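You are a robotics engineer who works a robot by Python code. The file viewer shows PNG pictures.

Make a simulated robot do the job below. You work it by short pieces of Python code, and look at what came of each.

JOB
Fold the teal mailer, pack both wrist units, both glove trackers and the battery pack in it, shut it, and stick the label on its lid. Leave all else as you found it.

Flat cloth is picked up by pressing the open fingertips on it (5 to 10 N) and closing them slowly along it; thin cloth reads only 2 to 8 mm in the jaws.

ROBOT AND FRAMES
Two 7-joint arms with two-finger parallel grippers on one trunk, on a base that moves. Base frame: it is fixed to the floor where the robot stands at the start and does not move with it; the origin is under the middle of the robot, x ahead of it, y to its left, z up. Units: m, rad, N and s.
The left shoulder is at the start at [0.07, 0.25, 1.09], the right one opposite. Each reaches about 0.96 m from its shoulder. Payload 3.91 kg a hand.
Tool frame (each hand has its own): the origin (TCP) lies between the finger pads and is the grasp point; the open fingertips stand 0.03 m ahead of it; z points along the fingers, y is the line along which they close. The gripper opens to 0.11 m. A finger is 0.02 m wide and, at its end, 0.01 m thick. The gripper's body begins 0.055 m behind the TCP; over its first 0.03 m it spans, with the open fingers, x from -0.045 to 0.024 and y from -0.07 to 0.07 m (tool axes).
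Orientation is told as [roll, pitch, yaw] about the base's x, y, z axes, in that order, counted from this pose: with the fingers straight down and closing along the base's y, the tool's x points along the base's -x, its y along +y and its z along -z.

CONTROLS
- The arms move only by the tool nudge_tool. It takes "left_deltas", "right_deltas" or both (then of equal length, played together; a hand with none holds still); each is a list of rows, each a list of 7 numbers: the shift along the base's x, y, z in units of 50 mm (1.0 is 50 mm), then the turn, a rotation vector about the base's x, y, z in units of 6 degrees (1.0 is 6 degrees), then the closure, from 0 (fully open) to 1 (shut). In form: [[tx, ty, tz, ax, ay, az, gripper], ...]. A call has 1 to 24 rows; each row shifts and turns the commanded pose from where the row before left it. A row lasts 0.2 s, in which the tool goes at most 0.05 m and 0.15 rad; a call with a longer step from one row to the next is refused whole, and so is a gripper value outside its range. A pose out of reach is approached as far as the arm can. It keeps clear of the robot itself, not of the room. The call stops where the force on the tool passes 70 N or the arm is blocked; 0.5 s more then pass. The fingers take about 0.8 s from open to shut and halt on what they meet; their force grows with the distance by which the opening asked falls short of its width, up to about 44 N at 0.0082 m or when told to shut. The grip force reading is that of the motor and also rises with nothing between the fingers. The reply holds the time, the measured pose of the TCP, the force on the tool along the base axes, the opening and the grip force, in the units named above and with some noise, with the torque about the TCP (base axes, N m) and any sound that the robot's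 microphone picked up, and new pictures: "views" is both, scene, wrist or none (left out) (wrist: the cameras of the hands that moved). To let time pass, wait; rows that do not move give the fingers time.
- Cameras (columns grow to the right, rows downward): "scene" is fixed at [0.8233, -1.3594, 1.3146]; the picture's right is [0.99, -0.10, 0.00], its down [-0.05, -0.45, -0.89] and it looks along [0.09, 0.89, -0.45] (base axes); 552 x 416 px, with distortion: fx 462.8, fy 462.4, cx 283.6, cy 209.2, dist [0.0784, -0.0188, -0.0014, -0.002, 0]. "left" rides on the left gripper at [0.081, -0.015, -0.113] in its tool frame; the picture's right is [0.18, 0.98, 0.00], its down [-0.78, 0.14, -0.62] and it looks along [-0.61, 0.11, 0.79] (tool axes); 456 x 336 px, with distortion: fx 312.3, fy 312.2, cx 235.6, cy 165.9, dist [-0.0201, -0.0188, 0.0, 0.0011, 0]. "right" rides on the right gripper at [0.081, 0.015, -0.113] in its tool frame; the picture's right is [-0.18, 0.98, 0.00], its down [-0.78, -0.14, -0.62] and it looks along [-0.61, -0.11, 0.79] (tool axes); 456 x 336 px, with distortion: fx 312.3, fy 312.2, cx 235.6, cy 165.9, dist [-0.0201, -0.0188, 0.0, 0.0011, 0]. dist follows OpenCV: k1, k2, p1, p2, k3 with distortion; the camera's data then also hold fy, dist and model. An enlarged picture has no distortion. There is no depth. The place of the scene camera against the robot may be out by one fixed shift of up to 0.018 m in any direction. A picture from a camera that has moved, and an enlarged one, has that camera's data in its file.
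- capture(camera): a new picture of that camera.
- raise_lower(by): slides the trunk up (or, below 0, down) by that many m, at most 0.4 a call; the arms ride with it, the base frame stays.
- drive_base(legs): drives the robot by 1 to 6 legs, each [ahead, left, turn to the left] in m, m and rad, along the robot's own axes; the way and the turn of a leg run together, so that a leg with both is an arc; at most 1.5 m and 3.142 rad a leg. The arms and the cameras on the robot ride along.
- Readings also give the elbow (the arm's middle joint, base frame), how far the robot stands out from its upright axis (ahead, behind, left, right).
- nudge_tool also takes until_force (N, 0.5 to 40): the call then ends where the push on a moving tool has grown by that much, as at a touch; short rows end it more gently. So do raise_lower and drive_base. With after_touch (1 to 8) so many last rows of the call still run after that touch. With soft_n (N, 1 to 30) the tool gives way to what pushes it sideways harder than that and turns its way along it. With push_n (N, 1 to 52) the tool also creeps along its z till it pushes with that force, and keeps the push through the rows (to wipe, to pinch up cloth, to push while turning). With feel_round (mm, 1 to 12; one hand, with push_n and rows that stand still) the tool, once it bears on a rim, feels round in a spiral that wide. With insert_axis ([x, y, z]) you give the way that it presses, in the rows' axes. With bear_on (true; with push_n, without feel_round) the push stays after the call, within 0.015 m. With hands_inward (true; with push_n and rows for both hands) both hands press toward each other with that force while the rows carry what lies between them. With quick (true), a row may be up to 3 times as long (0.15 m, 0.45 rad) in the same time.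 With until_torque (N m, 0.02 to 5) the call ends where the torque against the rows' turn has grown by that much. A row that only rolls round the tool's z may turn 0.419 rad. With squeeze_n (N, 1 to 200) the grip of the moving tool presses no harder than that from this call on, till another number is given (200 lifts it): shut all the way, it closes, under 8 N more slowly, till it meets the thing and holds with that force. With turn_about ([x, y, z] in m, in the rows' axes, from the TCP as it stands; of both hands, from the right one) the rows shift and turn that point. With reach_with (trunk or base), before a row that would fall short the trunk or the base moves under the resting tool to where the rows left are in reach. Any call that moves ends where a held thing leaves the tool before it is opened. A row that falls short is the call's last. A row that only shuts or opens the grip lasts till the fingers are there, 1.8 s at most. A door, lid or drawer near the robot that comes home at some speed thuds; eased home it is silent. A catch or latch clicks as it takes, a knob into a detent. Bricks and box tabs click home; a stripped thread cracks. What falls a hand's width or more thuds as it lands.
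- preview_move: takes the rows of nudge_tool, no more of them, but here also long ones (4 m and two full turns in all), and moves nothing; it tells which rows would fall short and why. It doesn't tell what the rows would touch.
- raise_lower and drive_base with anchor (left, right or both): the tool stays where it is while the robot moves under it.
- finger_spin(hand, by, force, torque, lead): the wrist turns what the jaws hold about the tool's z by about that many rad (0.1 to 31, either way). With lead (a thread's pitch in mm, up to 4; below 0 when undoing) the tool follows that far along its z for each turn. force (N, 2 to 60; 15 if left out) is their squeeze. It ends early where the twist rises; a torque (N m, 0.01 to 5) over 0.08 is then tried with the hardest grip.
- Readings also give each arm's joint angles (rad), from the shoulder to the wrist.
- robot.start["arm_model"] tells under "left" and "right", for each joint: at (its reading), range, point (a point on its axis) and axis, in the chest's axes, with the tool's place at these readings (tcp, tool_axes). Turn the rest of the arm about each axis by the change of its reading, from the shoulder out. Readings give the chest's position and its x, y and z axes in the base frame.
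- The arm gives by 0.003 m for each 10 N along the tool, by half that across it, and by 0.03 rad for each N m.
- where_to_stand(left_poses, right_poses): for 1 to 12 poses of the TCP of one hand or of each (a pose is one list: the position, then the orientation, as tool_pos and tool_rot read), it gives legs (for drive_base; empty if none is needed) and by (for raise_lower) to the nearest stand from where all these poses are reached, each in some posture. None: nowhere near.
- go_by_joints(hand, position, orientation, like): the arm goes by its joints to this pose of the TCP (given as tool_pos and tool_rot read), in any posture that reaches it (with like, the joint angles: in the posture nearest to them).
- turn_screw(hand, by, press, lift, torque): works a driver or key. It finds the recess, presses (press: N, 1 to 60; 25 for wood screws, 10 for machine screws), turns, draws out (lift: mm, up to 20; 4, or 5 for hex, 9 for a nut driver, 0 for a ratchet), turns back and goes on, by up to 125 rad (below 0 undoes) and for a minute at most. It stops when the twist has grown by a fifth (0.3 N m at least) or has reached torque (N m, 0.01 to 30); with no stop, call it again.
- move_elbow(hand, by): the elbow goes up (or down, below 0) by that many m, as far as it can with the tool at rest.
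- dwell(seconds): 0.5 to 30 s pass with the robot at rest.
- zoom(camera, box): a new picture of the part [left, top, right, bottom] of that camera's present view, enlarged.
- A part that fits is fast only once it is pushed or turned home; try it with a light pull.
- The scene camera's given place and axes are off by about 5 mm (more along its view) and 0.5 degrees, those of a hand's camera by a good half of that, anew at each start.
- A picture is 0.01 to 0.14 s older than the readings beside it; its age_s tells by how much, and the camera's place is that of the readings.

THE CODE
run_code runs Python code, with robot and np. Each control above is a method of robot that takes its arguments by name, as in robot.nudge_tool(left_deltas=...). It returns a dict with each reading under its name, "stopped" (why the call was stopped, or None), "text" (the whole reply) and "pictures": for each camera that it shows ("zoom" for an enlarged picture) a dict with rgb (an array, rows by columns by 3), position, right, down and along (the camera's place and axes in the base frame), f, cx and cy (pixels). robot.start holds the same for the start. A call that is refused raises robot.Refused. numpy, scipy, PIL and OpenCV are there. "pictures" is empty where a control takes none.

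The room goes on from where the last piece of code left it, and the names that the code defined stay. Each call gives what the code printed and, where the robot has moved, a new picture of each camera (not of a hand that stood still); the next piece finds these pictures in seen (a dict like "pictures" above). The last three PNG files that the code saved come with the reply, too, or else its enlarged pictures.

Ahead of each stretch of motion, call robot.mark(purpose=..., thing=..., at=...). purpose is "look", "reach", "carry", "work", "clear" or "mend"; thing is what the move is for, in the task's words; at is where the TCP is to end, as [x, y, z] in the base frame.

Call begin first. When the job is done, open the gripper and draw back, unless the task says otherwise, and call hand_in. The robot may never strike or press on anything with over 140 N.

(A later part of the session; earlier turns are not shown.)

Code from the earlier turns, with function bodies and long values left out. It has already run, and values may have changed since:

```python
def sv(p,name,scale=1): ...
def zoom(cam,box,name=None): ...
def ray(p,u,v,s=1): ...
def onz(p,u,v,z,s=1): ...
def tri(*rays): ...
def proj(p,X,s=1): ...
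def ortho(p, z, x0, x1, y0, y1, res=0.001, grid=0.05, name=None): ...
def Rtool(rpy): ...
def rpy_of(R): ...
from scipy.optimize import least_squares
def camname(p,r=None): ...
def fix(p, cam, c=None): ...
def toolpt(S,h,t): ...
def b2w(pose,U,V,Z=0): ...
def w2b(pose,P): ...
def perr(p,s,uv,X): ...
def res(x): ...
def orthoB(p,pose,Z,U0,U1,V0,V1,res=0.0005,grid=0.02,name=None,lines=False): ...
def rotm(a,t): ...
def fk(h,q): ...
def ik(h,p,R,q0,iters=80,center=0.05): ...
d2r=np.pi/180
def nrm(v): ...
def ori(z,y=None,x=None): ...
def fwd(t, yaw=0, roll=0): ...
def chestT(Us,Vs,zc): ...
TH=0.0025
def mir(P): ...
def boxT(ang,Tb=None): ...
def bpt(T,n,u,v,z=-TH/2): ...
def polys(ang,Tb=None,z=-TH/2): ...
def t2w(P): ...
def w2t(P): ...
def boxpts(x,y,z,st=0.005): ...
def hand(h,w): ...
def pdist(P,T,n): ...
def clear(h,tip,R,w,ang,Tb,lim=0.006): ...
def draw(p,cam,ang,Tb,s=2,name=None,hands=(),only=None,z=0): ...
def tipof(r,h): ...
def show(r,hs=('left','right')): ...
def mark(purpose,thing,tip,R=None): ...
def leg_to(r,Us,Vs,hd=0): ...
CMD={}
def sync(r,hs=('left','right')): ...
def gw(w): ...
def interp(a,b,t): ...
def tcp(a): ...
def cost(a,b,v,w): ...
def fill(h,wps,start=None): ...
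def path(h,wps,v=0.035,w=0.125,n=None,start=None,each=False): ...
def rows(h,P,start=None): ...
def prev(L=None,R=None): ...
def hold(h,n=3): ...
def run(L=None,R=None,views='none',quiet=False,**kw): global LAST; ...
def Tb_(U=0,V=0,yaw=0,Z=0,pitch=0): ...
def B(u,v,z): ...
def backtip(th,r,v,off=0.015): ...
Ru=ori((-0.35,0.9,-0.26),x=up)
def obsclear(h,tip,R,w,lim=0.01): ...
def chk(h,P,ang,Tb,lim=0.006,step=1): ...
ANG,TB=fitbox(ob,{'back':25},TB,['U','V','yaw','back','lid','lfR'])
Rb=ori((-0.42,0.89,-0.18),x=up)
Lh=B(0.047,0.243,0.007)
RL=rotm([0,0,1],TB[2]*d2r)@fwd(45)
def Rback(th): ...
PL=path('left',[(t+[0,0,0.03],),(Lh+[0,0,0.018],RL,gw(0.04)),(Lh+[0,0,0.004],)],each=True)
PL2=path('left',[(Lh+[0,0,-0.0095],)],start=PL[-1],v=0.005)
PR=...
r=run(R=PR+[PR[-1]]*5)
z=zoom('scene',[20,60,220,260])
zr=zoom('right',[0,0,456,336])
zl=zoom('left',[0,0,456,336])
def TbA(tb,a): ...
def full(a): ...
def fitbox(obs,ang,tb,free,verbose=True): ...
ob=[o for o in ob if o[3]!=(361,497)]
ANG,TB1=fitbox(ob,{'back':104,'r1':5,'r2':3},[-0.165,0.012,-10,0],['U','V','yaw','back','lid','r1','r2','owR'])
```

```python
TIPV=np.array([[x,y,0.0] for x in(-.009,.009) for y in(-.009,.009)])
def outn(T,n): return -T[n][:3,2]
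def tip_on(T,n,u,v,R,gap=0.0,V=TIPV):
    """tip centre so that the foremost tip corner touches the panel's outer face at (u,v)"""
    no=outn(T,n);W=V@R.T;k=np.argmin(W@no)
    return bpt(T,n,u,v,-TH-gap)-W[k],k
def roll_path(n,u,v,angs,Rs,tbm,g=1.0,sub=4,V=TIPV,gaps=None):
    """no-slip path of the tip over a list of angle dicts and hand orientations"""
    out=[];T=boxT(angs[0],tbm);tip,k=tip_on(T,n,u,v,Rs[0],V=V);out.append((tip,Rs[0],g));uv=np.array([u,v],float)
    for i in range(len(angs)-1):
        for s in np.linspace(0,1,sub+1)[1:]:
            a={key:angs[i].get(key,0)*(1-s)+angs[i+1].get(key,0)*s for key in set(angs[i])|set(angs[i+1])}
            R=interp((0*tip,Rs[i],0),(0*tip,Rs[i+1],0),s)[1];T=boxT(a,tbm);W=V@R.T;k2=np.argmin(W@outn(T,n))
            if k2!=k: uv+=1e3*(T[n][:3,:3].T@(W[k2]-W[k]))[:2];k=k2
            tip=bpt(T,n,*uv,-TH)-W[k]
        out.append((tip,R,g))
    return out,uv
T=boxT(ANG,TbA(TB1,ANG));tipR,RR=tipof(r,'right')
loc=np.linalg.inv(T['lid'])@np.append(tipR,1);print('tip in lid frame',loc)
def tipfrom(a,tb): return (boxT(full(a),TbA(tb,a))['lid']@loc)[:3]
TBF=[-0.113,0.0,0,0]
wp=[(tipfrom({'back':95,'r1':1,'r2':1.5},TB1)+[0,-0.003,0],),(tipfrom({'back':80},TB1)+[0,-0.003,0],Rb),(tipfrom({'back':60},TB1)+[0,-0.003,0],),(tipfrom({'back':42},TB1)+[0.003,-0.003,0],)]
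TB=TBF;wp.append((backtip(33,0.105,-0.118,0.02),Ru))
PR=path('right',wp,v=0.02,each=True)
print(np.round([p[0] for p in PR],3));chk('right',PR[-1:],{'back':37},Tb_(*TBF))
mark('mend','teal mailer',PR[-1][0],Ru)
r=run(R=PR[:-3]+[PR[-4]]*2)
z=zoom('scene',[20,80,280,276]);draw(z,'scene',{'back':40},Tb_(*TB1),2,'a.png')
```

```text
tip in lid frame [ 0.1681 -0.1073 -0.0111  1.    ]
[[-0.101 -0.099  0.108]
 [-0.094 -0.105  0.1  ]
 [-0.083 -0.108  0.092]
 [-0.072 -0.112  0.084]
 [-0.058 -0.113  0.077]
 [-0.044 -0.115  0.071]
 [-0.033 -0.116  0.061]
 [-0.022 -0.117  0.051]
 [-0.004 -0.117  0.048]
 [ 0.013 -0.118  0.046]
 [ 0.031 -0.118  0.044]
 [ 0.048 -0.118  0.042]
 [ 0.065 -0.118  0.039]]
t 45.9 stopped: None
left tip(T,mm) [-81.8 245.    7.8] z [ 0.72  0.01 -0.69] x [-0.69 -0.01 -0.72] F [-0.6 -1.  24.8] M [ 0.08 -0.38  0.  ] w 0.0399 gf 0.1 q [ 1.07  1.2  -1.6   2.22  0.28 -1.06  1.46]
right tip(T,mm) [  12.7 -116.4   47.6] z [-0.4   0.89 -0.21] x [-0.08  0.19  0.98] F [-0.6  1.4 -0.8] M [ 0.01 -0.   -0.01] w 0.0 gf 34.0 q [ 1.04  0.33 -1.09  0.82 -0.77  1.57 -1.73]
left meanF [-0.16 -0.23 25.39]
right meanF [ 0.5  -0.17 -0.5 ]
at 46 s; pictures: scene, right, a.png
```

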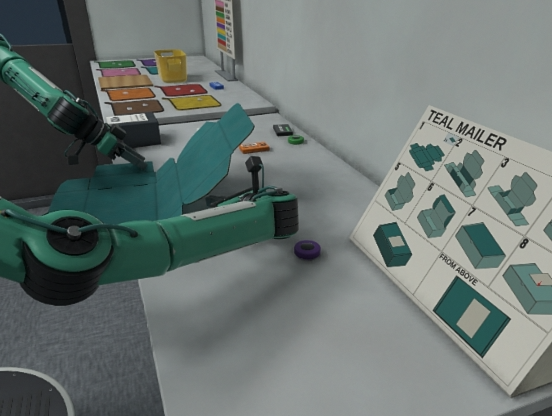

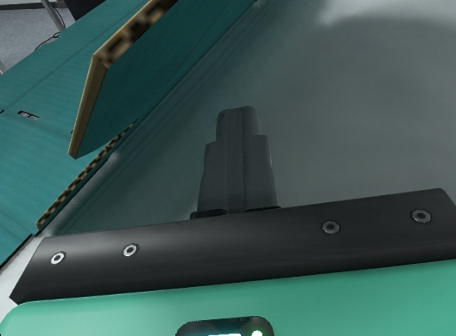

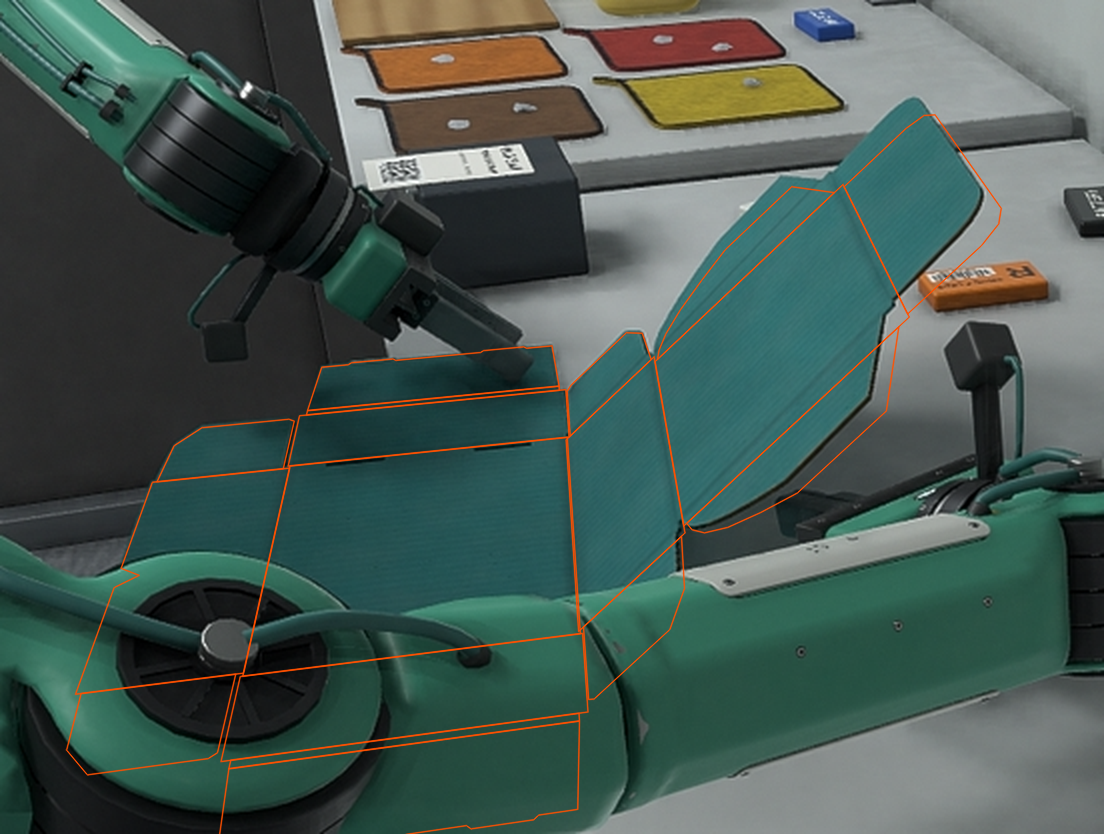

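```python
TB=[-0.163,0.010,-6.7,0]
def Lpose(tb,u=0.024,v=0,z=0.007,tilt=45): return ((Tb_(*tb)@np.array([u,v,z,1]))[:3],rotm([0,0,1],tb[2]*d2r)@fwd(tilt),0.0)
t,R_,g=CMD['left']
a=Lpose(TB)
mark('mend','teal mailer',Lpose(TBF)[0],fwd(45))
PL=path('left',[(t+[-0.004,0,0.032],),(a[0]+[0,0,0.018],a[1],0.0),(a[0]+[0,0,0.003],)],each=True)
PL+=path('left',[(a[0]+[0,0,-0.0075],)],start=PL[-1],v=0.005)
chk('left',PL[2:-4],{'back':43},Tb_(*TB))
r=run(L=PL+[PL[-1]]*2,R=PR[-3:])
PL=[Lpose([TB[i]+(TBF[i]-TB[i])*s for i in range(4)],z=-0.0005) for s in (0.04,0.12,0.24,0.38,0.52,0.66,0.79,0.9,0.97,1,1,1)]
r=run(L=PL)
z=zoom('scene',[20,80,280,276]);draw(z,'scene',{'back':42},Tb_(*TBF),2,'a.png')
```

```text
t 49.5 stopped: None
left tip(T,mm) [-140.2    6.6    8.9] z [ 0.71 -0.09 -0.7 ] x [-0.69  0.09 -0.72] F [ 0.5  1.4 20.1] M [ 0.11 -0.32  0.04] w 0.1102 gf 0.0 q [ 1.05  0.61 -1.64  2.27  0.2  -1.57  1.57]
right tip(T,mm) [  64.6 -116.9   38.3] z [-0.35  0.9  -0.26] x [-0.09  0.24  0.97] F [ 0.3 -0.2  0.3] M [ 0.03  0.01 -0.03] w 0.0 gf 33.7 q [ 1.14  0.18 -1.11  0.44 -0.81  1.66 -1.83]
left meanF [-0.    0.78 20.84]
right meanF [ 0.18 -0.11  0.1 ]
t 52.0 stopped: None
left tip(T,mm) [-89.8  -1.1   9.2] z [ 0.72 -0.   -0.69] x [-0.69  0.   -0.72] F [-0.4  0.  20.5] M [ 0.01 -0.24  0.03] w 0.1102 gf 0.0 q [ 1.06  0.54 -1.58  2.12  0.25 -1.59  1.59]
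right tip(T,mm) [  64.8 -117.1   38.5] z [-0.35  0.9  -0.26] x [-0.09  0.24  0.97] F [-0.7 -0.5  0.3] M [ 0.01  0.04 -0.02] w 0.0 gf 33.9 q [ 1.14  0.17 -1.11  0.44 -0.81  1.67 -1.83]
left meanF [-0.27 -0.05 20.02]
right meanF [-0.12 -0.21 -0.22]
at 52 s; pictures: scene, right, left, a.png
```

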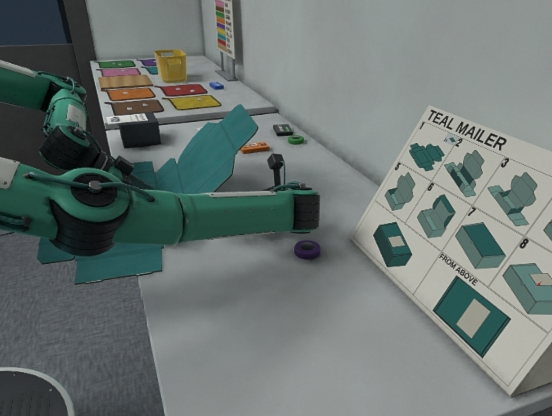

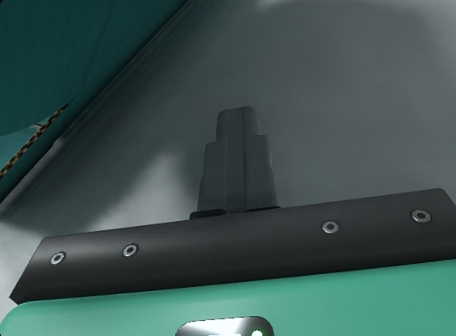

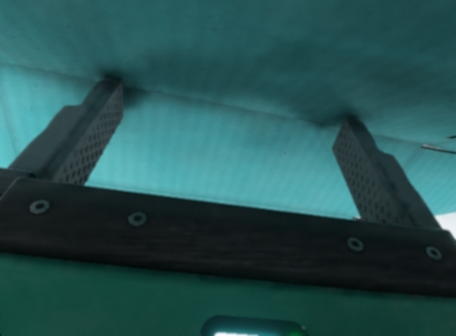

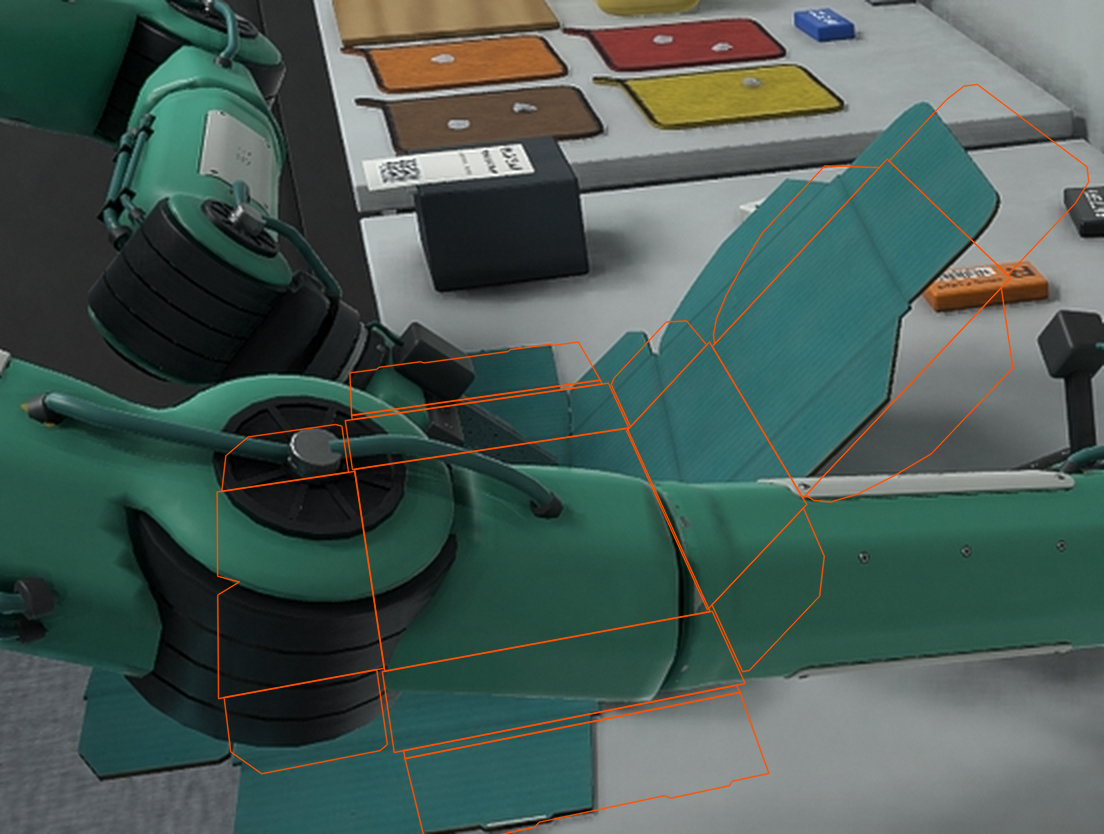

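```python
t,R_,g=CMD['left']
mark('mend','teal mailer',(-0.026,0,0.005),fwd(45))
PL=path('left',[(t+[0.004,0,0.005],),((-0.0255,0,0.0045),)],v=0.007,each=True)
r=run(L=PL+[PL[-1]]*3)
z=zoom('scene',[20,80,300,291]);draw(z,'scene',{'back':42},Tb_(*TBF),2,'a.png')
zr=zoom('right',[0,0,456,336]);draw(zr,'right',{'back':42},Tb_(*TBF),2.4,'b.png')
```

```text
t 54.7 stopped: None
left tip(T,mm) [-27.1  -0.2   8.4] z [ 0.71 -0.   -0.71] x [-0.71  0.   -0.71] F [-3.7  0.5  8.6] M [ 0.09 -0.01  0.05] w 0.1102 gf 0.1 q [ 1.12  0.53 -1.55  1.96  0.34 -1.46  1.52]
right tip(T,mm) [  65.  -117.1   38.2] z [-0.35  0.9  -0.26] x [-0.09  0.24  0.97] F [-0.   0.3  0.1] M [ 0.02 -0.02 -0.01] w 0.0 gf 34.5 q [ 1.14  0.18 -1.11  0.45 -0.81  1.66 -1.83]
left meanF [-3.61 -0.22  8.77]
right meanF [-0.08 -0.03 -0.19]
at 55 s; pictures: scene, left, a.png, b.png
```

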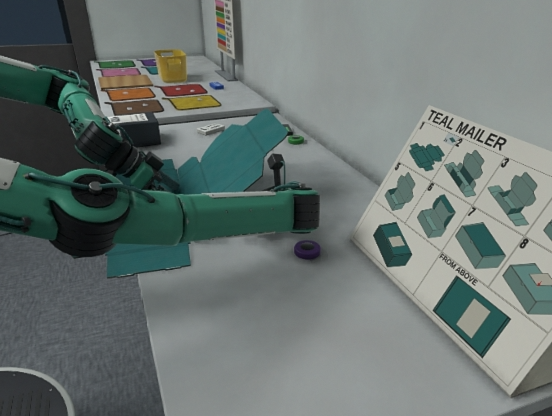

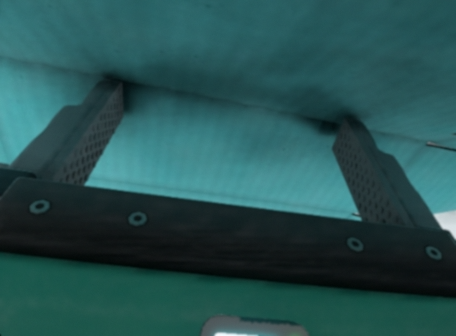

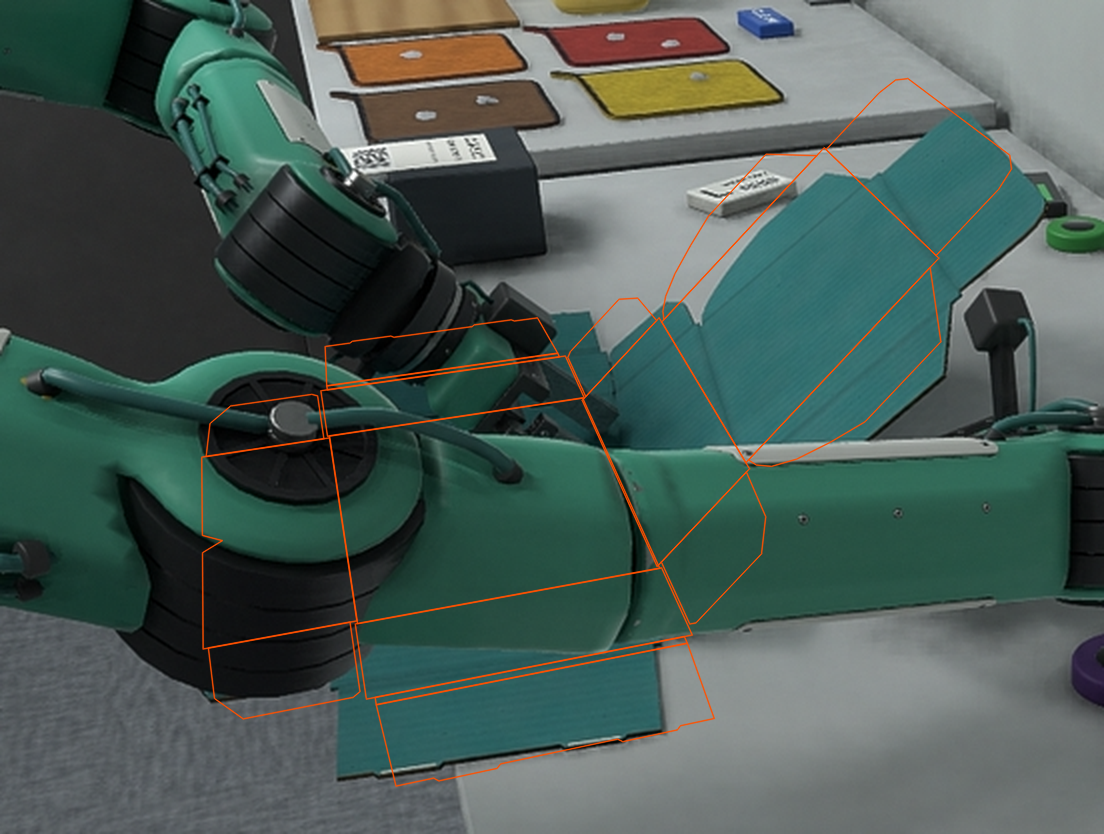

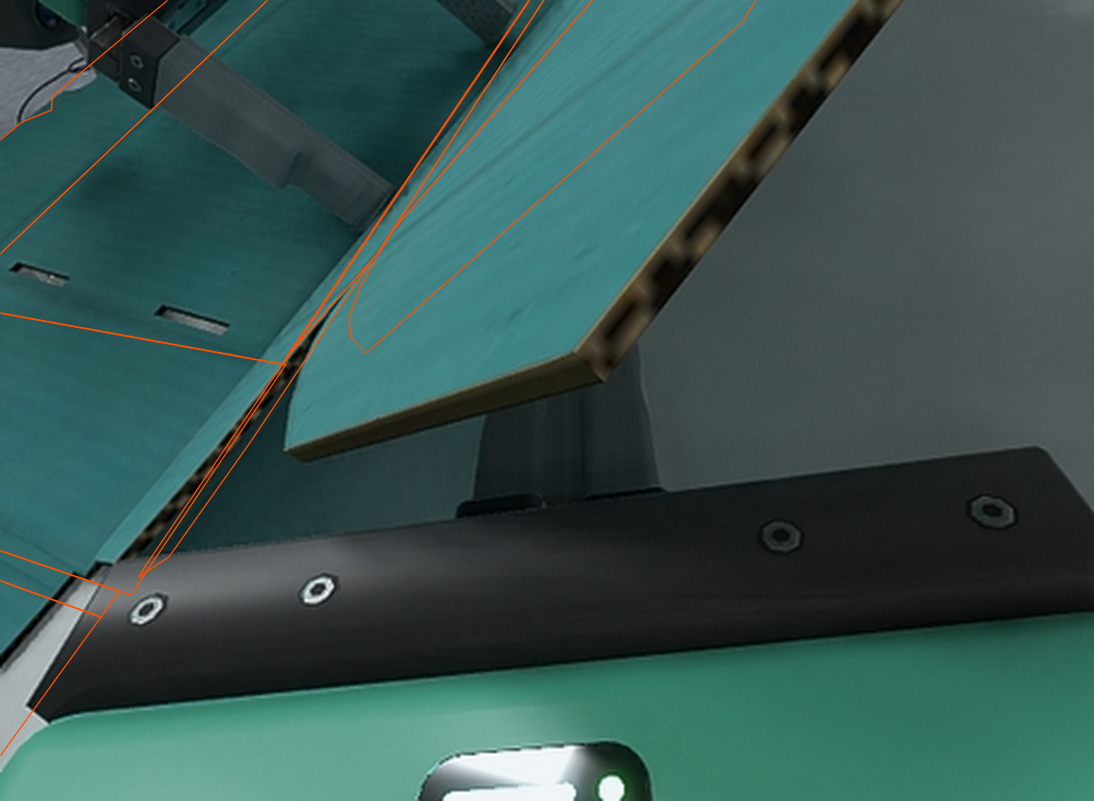

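```python
ob=[('scene',z,2,(337,776),'iwR',-73.5,-278.5),('scene',z,2,(662,729),'iwR',73.5,-278.5),('scene',z,2,(589,312),'iwL',73.5,278.5),('scene',z,2,(825,175),'lfL',279.5,178.4),('scene',z,2,(665,302),'beL',136.4,195),('scene',z,2,(944,373),'lfR',279.5,-178.4),('right',zr,2.4,(574,351),'lfR',279.5,-178.4),('right',zr,2.4,(286,449),'lfR',222,-178.4)]
ANG,TB=fitbox(ob,{'back':36},TBF,['U','V','yaw','back','lid'])
draw(zr,'right',ANG,Tb_(*TB),2.4,'b.png')
print(clear('left',*tipof(r,'left'),.11,ANG,Tb_(*TB)),clear('right',*tipof(r,'right'),0,ANG,Tb_(*TB),0.015))
```

```text
{'U': -0.1063, 'V': 0.0078, 'yaw': -6.4, 'back': 37.8, 'lid': 0.1} res mm [ 0.2 -0.2 -0.2 -0.7  0.2 -0.5 -1.  -2.1 -0.  -1.  -1.   0.9  0.5  1.2  0.3  1.8]
['tip+/base:1', 'tip+/table:4', 'tip-/base:1', 'tip-/back:1', 'tip-/table:4'] ['body/lfR:6']
at 55 s; pictures: b.png
```

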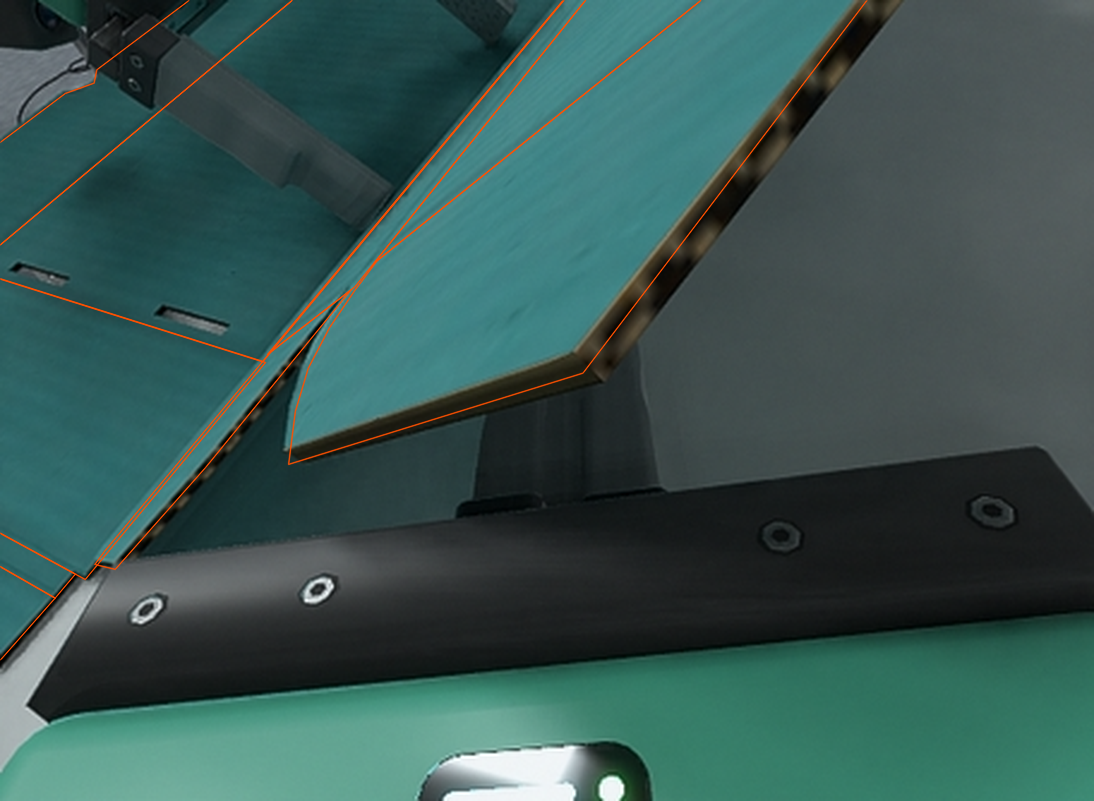

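```python
def RY(): return rotm([0,0,1],TB[2]*d2r)
ths=[40,50,60,70,80,90,100,110,120,128,137,146,154,160]
Rs=[RY()@Rback(th) for th in ths]
RP,uv=roll_path('lid',190,-98,[{'back':th} for th in ths],Rs,Tb_(*TB));print(uv)
La=Lpose(TB,0.005,0)
for th,p in zip(ths,RP):
    print(th,np.round(p[0],3),clear('right',p[0],p[1],0,{'back':th},Tb_(*TB),0.004),[c for c in clear('left',La[0],La[1],0.11,{'back':th},Tb_(*TB),0.012) if 'tip' not in c])
PR=path('right',RP,v=0.02,each=True);print(len(PR));prev(R=PR)
```

```text
[ 172.2407 -100.9288]
40 [ 0.056 -0.107  0.06 ] ['tip-/lid:-1', 'tip-/lfR:1', 'fin-/lfR:-1', 'body/lfR:-1'] []
50 [ 0.042 -0.105  0.074] ['tip-/lid:-1', 'tip-/lfR:2', 'fin-/lfR:-0', 'body/lfR:-1'] []
60 [ 0.027 -0.103  0.085] ['tip-/lid:-1', 'tip-/lfR:3', 'fin-/lfR:1', 'body/lfR:1'] []
70 [ 0.009 -0.101  0.093] ['tip-/lid:-1', 'tip-/lfR:4', 'fin-/lfR:2', 'body/lfR:3'] []
80 [-0.009 -0.099  0.099] ['tip-/lid:-1', 'fin-/lfR:3'] []
90 [-0.028 -0.097  0.1  ] ['tip-/lid:-1', 'fin-/lfR:4'] []
100 [-0.045 -0.095  0.099] ['tip-/lid:-1', 'tip-/lfR:4'] []
110 [-0.061 -0.094  0.095] ['tip-/lid:-1', 'tip-/lfR:4'] []
120 [-0.075 -0.092  0.088] ['tip-/lid:-1', 'tip-/lfR:3', 'fin-/lfR:4'] []
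128 [-0.086 -0.091  0.081] ['tip-/lid:-1', 'tip-/lfR:3', 'fin-/lfR:4'] []
137 [-0.097 -0.09   0.072] ['tip-/lid:-1', 'tip-/lfR:3', 'fin-/lfR:4'] ['body/lid:-1', 'wrist/lid:3', 'wrist/tuck:-0']
146 [-0.106 -0.089  0.06 ] ['tip-/lid:-1', 'tip-/lfR:3', 'fin-/lfR:4'] ['fin+/lid:5', 'fin-/lid:5', 'body/lid:-1', 'wrist/lid:-0', 'wrist/tuck:-1']
154 [-0.112 -0.089  0.049] ['tip+/lid:3', 'tip-/lid:-1', 'tip-/lfR:3'] ['fin+/lid:-1', 'fin-/lid:-1', 'body/lid:-1', 'wrist/lid:-1', 'wrist/tuck:-1', 'cam/lid:6', 'cam/tuck:6']
160 [-0.116 -0.089  0.04 ] ['tip+/lid:2', 'tip-/lid:-1', 'tip-/lfR:3'] ['fin+/lid:-1', 'fin-/lid:-1', 'body/lid:-1', 'wrist/lid:8', 'cam/lid:0', 'cam/tuck:-1']
15
every row is in reach
at 55 s; pictures: scene
```

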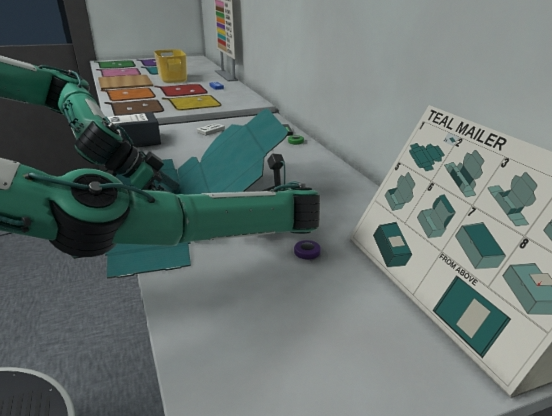

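```python
t,R_,g=CMD['left']
mark('work','teal mailer (hold it down)',La[0],La[1])
PL=path('left',[(t+[-0.006,0,0.012],),(La[0]+[0,0,0.009],La[1]),(La[0]+[0,0,0.003],)],each=True,v=0.025)
PL+=path('left',[(La[0]+[0,0,-0.009],)],start=PL[-1],v=0.005)
r=run(L=PL,quiet=True)
mark('work','teal mailer back wall',RP[9][0],RP[9][1])
PR=path('right',RP[:10],v=0.02,each=True)
r=run(R=PR+[PR[-1]]*6)
z=zoom('scene',[20,60,240,226]);draw(z,'scene',{'back':128},Tb_(*TB),2,'a.png')
zr=zoom('right',[0,0,456,336]);draw(zr,'right',{'back':128},Tb_(*TB),2.4,'b.png')
```

```text
t 60.1 stopped: None
left tip(T,mm) [-101.6    7.     7.8] z [ 0.71 -0.08 -0.69] x [-0.69  0.08 -0.72] F [ 0.4 -0.7 21.3] M [ 0.08 -0.35 -0.03] w 0.1102 gf 0.0 q [ 1.08  0.61 -1.61  2.18  0.25 -1.48  1.53]
right tip(T,mm) [-88.1 -91.8  80.7] z [-0.2   0.95 -0.24] x [-0.05  0.24  0.97] F [0.6 0.4 2.1] M [0.05 0.06 0.02] w 0.0 gf 34.1 q [ 0.87  0.64 -1.08  1.57 -0.84  1.04 -1.41]
left meanF [ 0.08 -0.12 21.03]
right meanF [0.45 0.63 1.45]
at 60 s; pictures: scene, right, left, a.png, b.png
```

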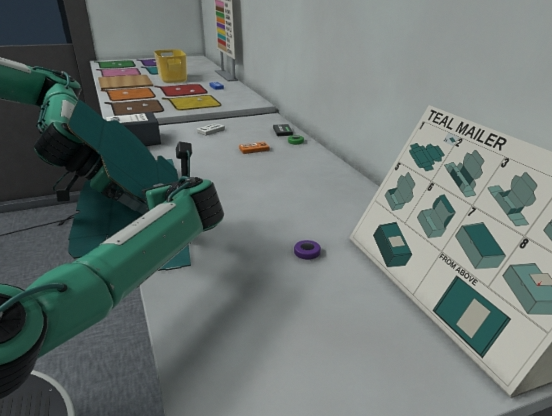

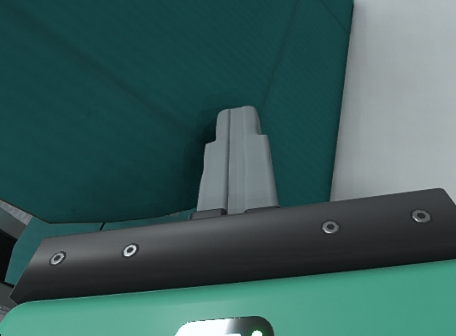

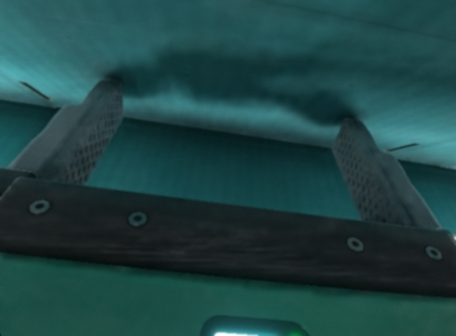

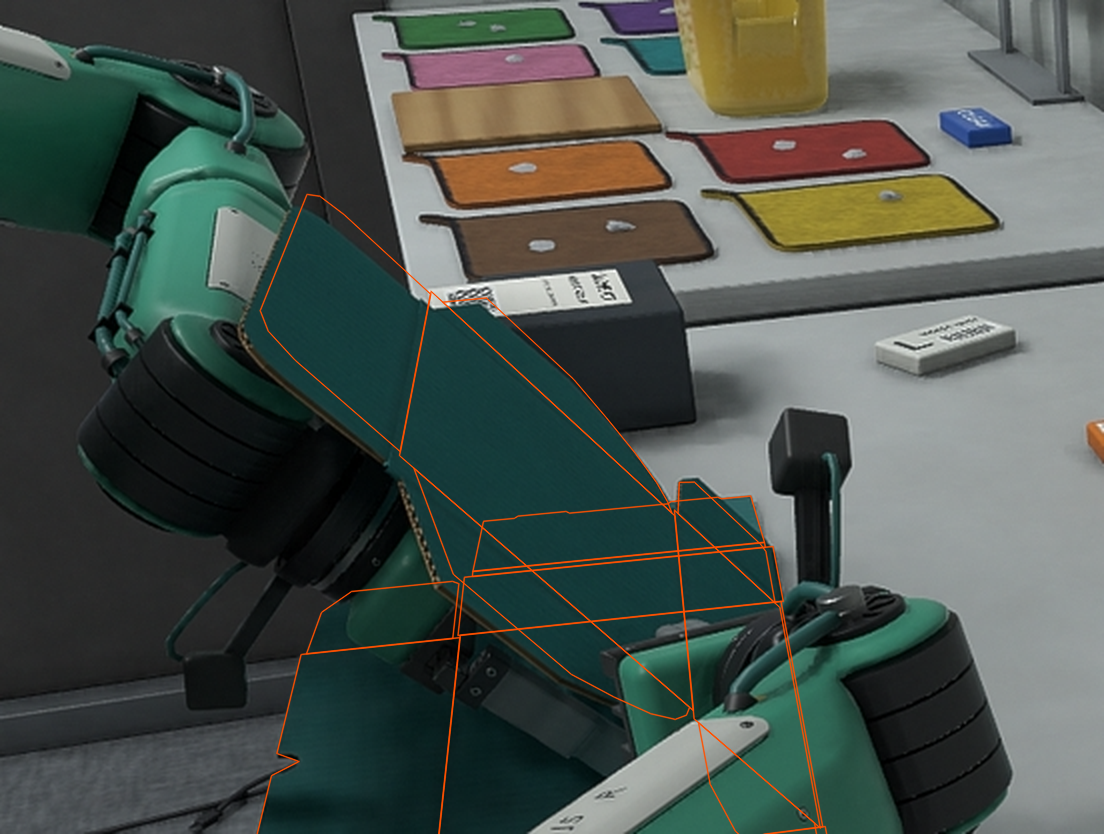

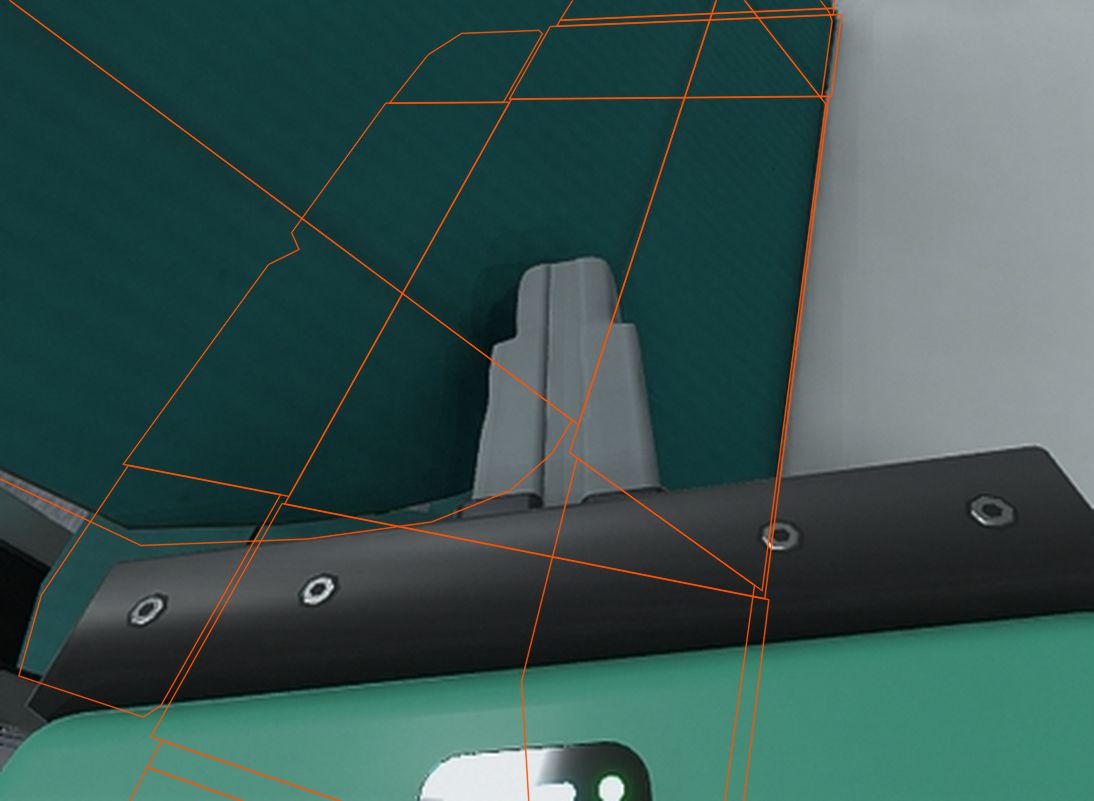

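```python
L1=Lpose(TB,-0.008,0,0.015);L2=Lpose(TB,-0.012,0.265,0.02)
PL=path('left',[(L1[0],),(L2[0],None,gw(0.08))],each=True,v=0.035)
chk('left',PL,{'back':129,'lid':2},Tb_(*TB),0.005);chk('left',PL[-1:],{'back':160,'lid':2},Tb_(*TB),0.01)
mark('clear','teal mailer',L2[0],L2[1])
r=run(L=PL)
mark('work','teal mailer back wall',RP[-1][0],RP[-1][1])
PR=path('right',RP[10:],v=0.012,each=True)
r=run(R=PR+[PR[-1]]*8)
z=zoom('scene',[0,90,240,271]);draw(z,'scene',{'back':160},Tb_(*TB),2,'a.png')
zr=zoom('right',[0,0,456,336]);draw(zr,'right',{'back':160},Tb_(*TB),2.4,'b.png')
```

```text
t 62.4 stopped: None
left tip(T,mm) [-90.8 271.2  19.7] z [ 0.7  -0.09 -0.71] x [-0.71  0.08 -0.7 ] F [-0.7  0.1  0.5] M [0.   0.01 0.03] w 0.0798 gf 0.1 q [ 1.09  1.34 -1.58  2.23  0.41 -0.86  1.25]
right tip(T,mm) [-87.3 -90.1  80.5] z [-0.2   0.95 -0.24] x [-0.05  0.23  0.97] F [ 1.3 -0.6  1.8] M [0.07 0.01 0.01] w 0.0 gf 33.3 q [ 0.87  0.64 -1.08  1.57 -0.84  1.04 -1.41]
t 65.5 stopped: None
left tip(T,mm) [-91.5 273.1  20.7] z [ 0.7  -0.09 -0.71] x [-0.71  0.08 -0.7 ] F [-0.6 -0.6  0.2] M [ 0.03 -0.04  0.01] w 0.0798 gf 0.0 q [ 1.09  1.33 -1.58  2.22  0.41 -0.86  1.25]
right tip(T,mm) [-111.8  -87.2   55.6] z [ 0.01  0.94 -0.34] x [-0.02  0.34  0.94] F [ 8.3 -0.3 38.8] M [-0.07 -0.25  0.3 ] w 0.0 gf 34.0 q [ 0.86  0.76 -1.19  1.8  -1.03  0.7  -1.21]
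left meanF [-0.02 -0.25 -0.08]
right meanF [10.5   1.06 40.15]
at 66 s; pictures: scene, right, left, a.png, b.png
```

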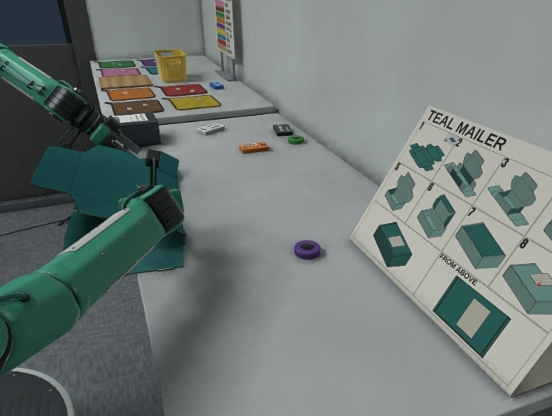

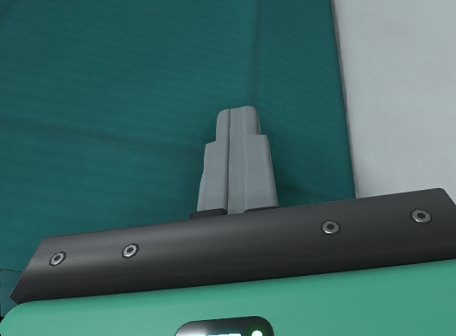

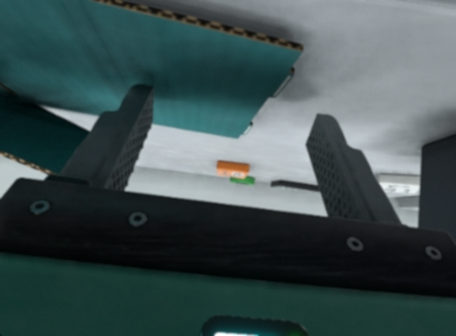

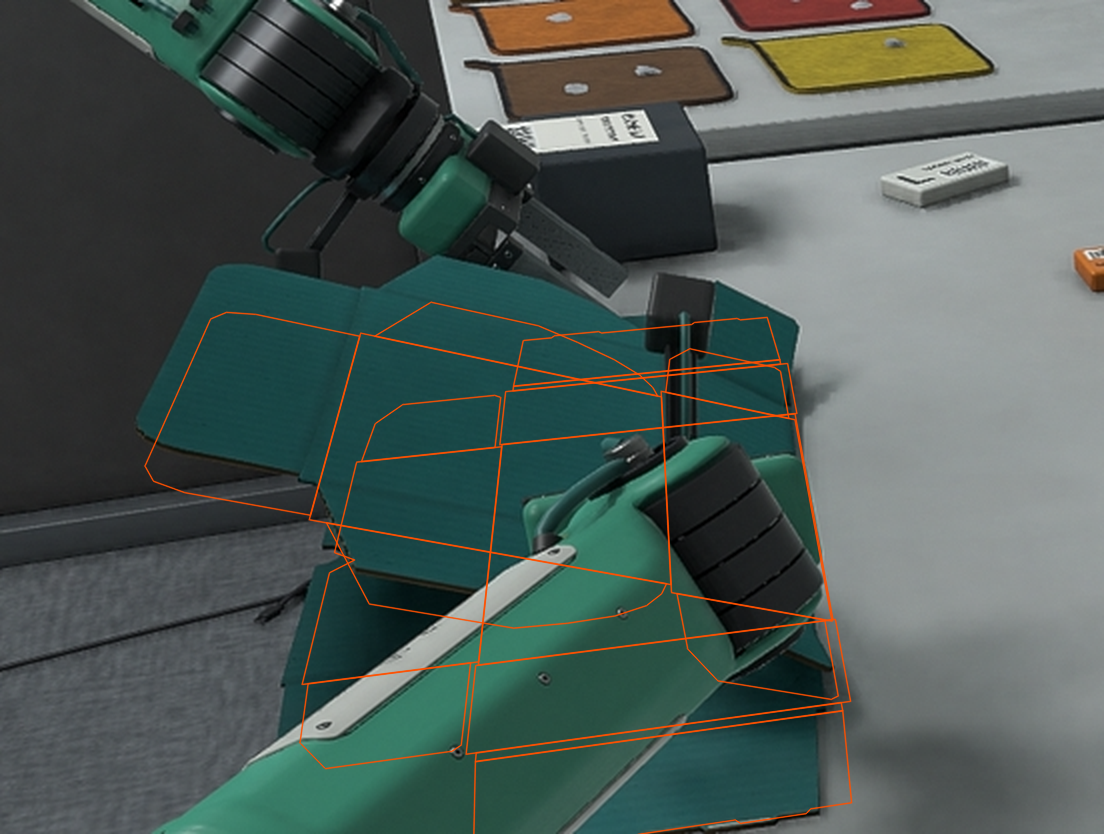

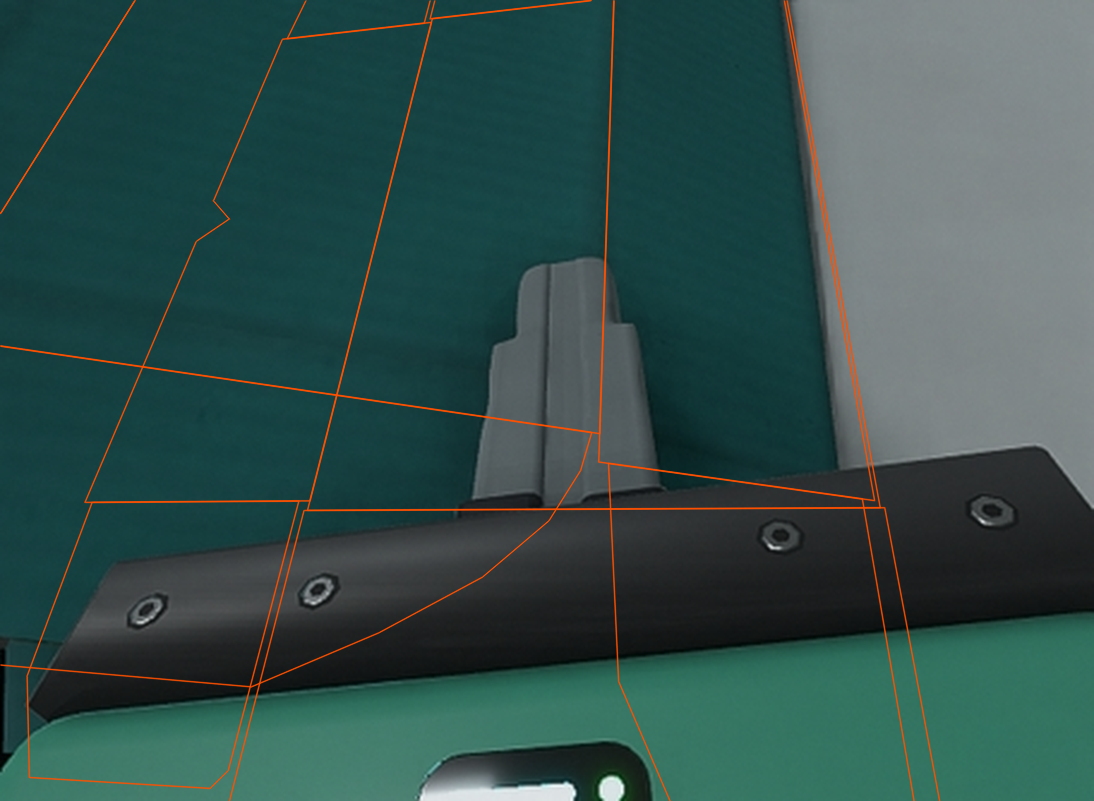

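```python
zA=zoom('scene',[20,130,200,280]);sv(zA,'a.png',2)
zlA=zoom('left',[0,0,456,336]);sv(zlA,'b.png',2.4)
zrA=zoom('right',[0,0,456,336]);sv(zrA,'c.png',2.4)
```

```text
at 66 s; pictures: a.png, b.png, c.png
```

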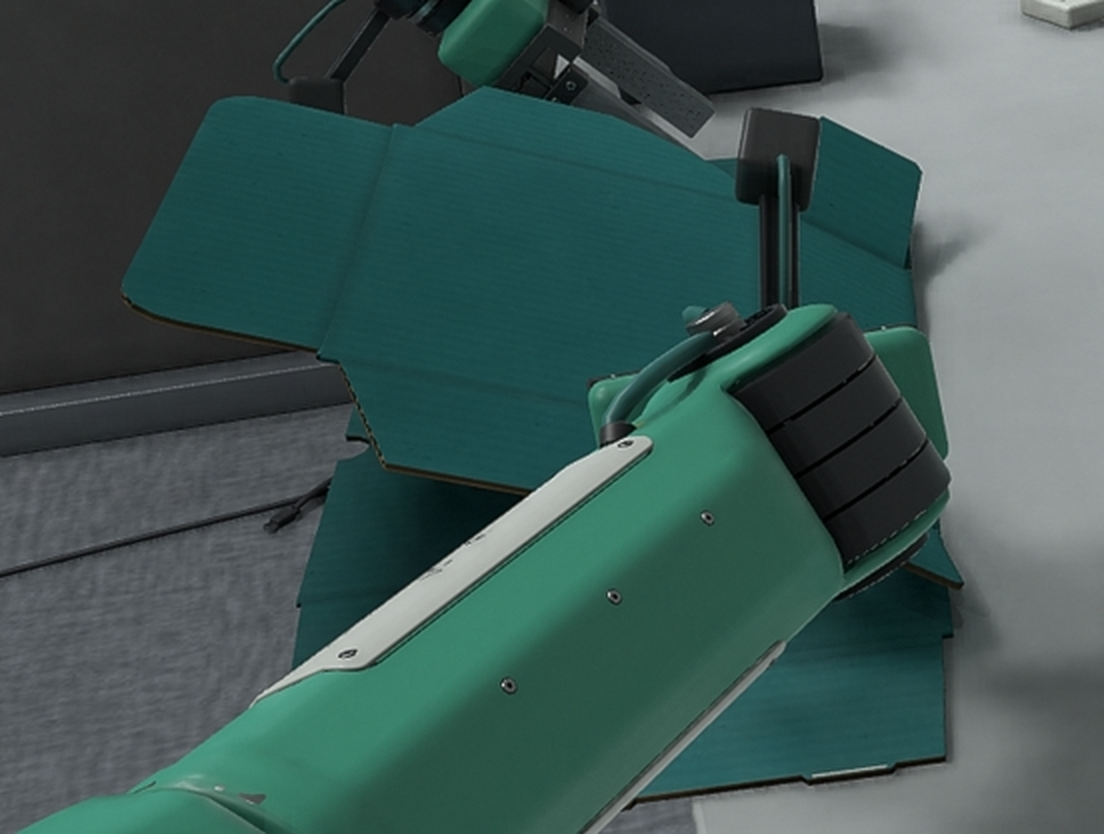

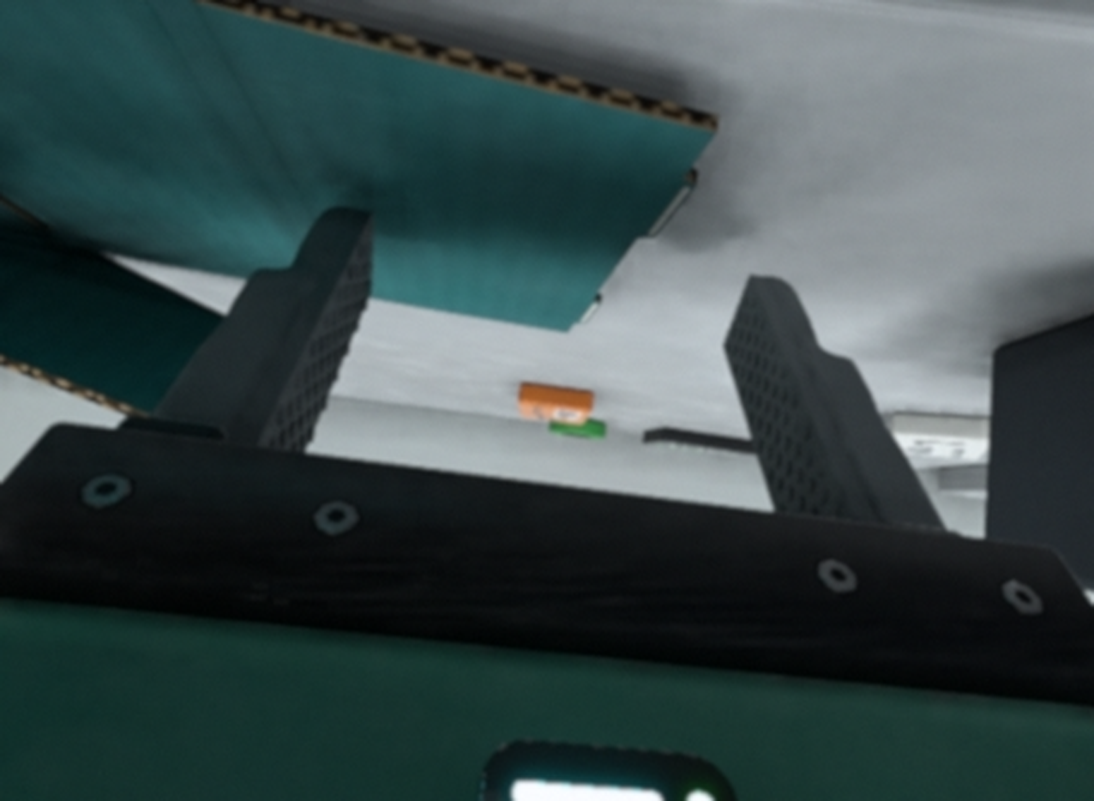

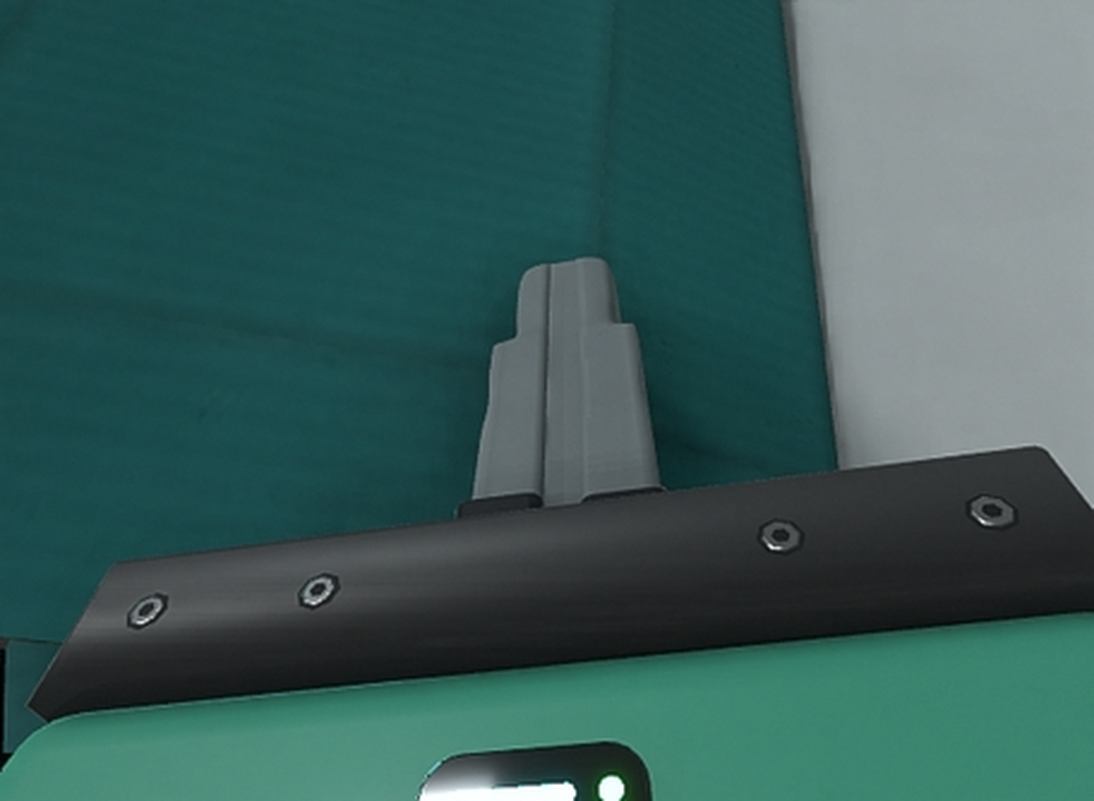

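```python
ob=[('scene',zA,2,(945,757),'iwR',73.5,-278.5),('scene',zA,2,(951,634),'owR',80.6,-199),('scene',zA,2,(297,604),'front',-154.5,-120),('left',zlA,2.4,(716,128),'iwL',-73.5,278.5),('left',zlA,2.4,(569,331),'iwL',73.5,278.5),
('scene',zA,2,(822,117),'beL',136.4,195,-TH),('scene',zA,2,(916,164),'beL',86.5,195,-TH),('scene',zA,2,(485,87),'lfL',279.5,178.4,-TH),('scene',zA,2,(386,464),'lfR',279.5,-178.4,-TH),('scene',zA,2,(318,355),'lid',310,-112,-TH),('scene',zA,2,(394,124),'lid',310,112,-TH),('scene',zA,2,(962,584),'beR',85,-194,-TH)]
ANG,TBn=fitbox(ob,{'back':140,'lid':15},TB,['U','V','yaw','back','lid'])
draw(zA,'scene',ANG,Tb_(*TBn),2,'a.png',z=-TH)
print(clear('right',*tipof(r,'right'),0,ANG,Tb_(*TBn),0.005))
```

```text
{'U': -0.1086, 'V': 0.0085, 'yaw': -9.1, 'back': 144.2, 'lid': 17.0} res mm [-2.1  0.2  0.1 -0.5  1.6 -3.   1.4 -3.7 -0.6 -6.5 -2.5 23.7 -3.9 24.9  9.7  5.3  1.5 -3.6  3.4 -0.8  9.3  4.4 -9.3 13.2]
['tip+/back:3', 'tip+/lid:0', 'tip-/lid:-1', 'tip-/lfR:2', 'fin-/lfR:3']
at 66 s; pictures: a.png
```

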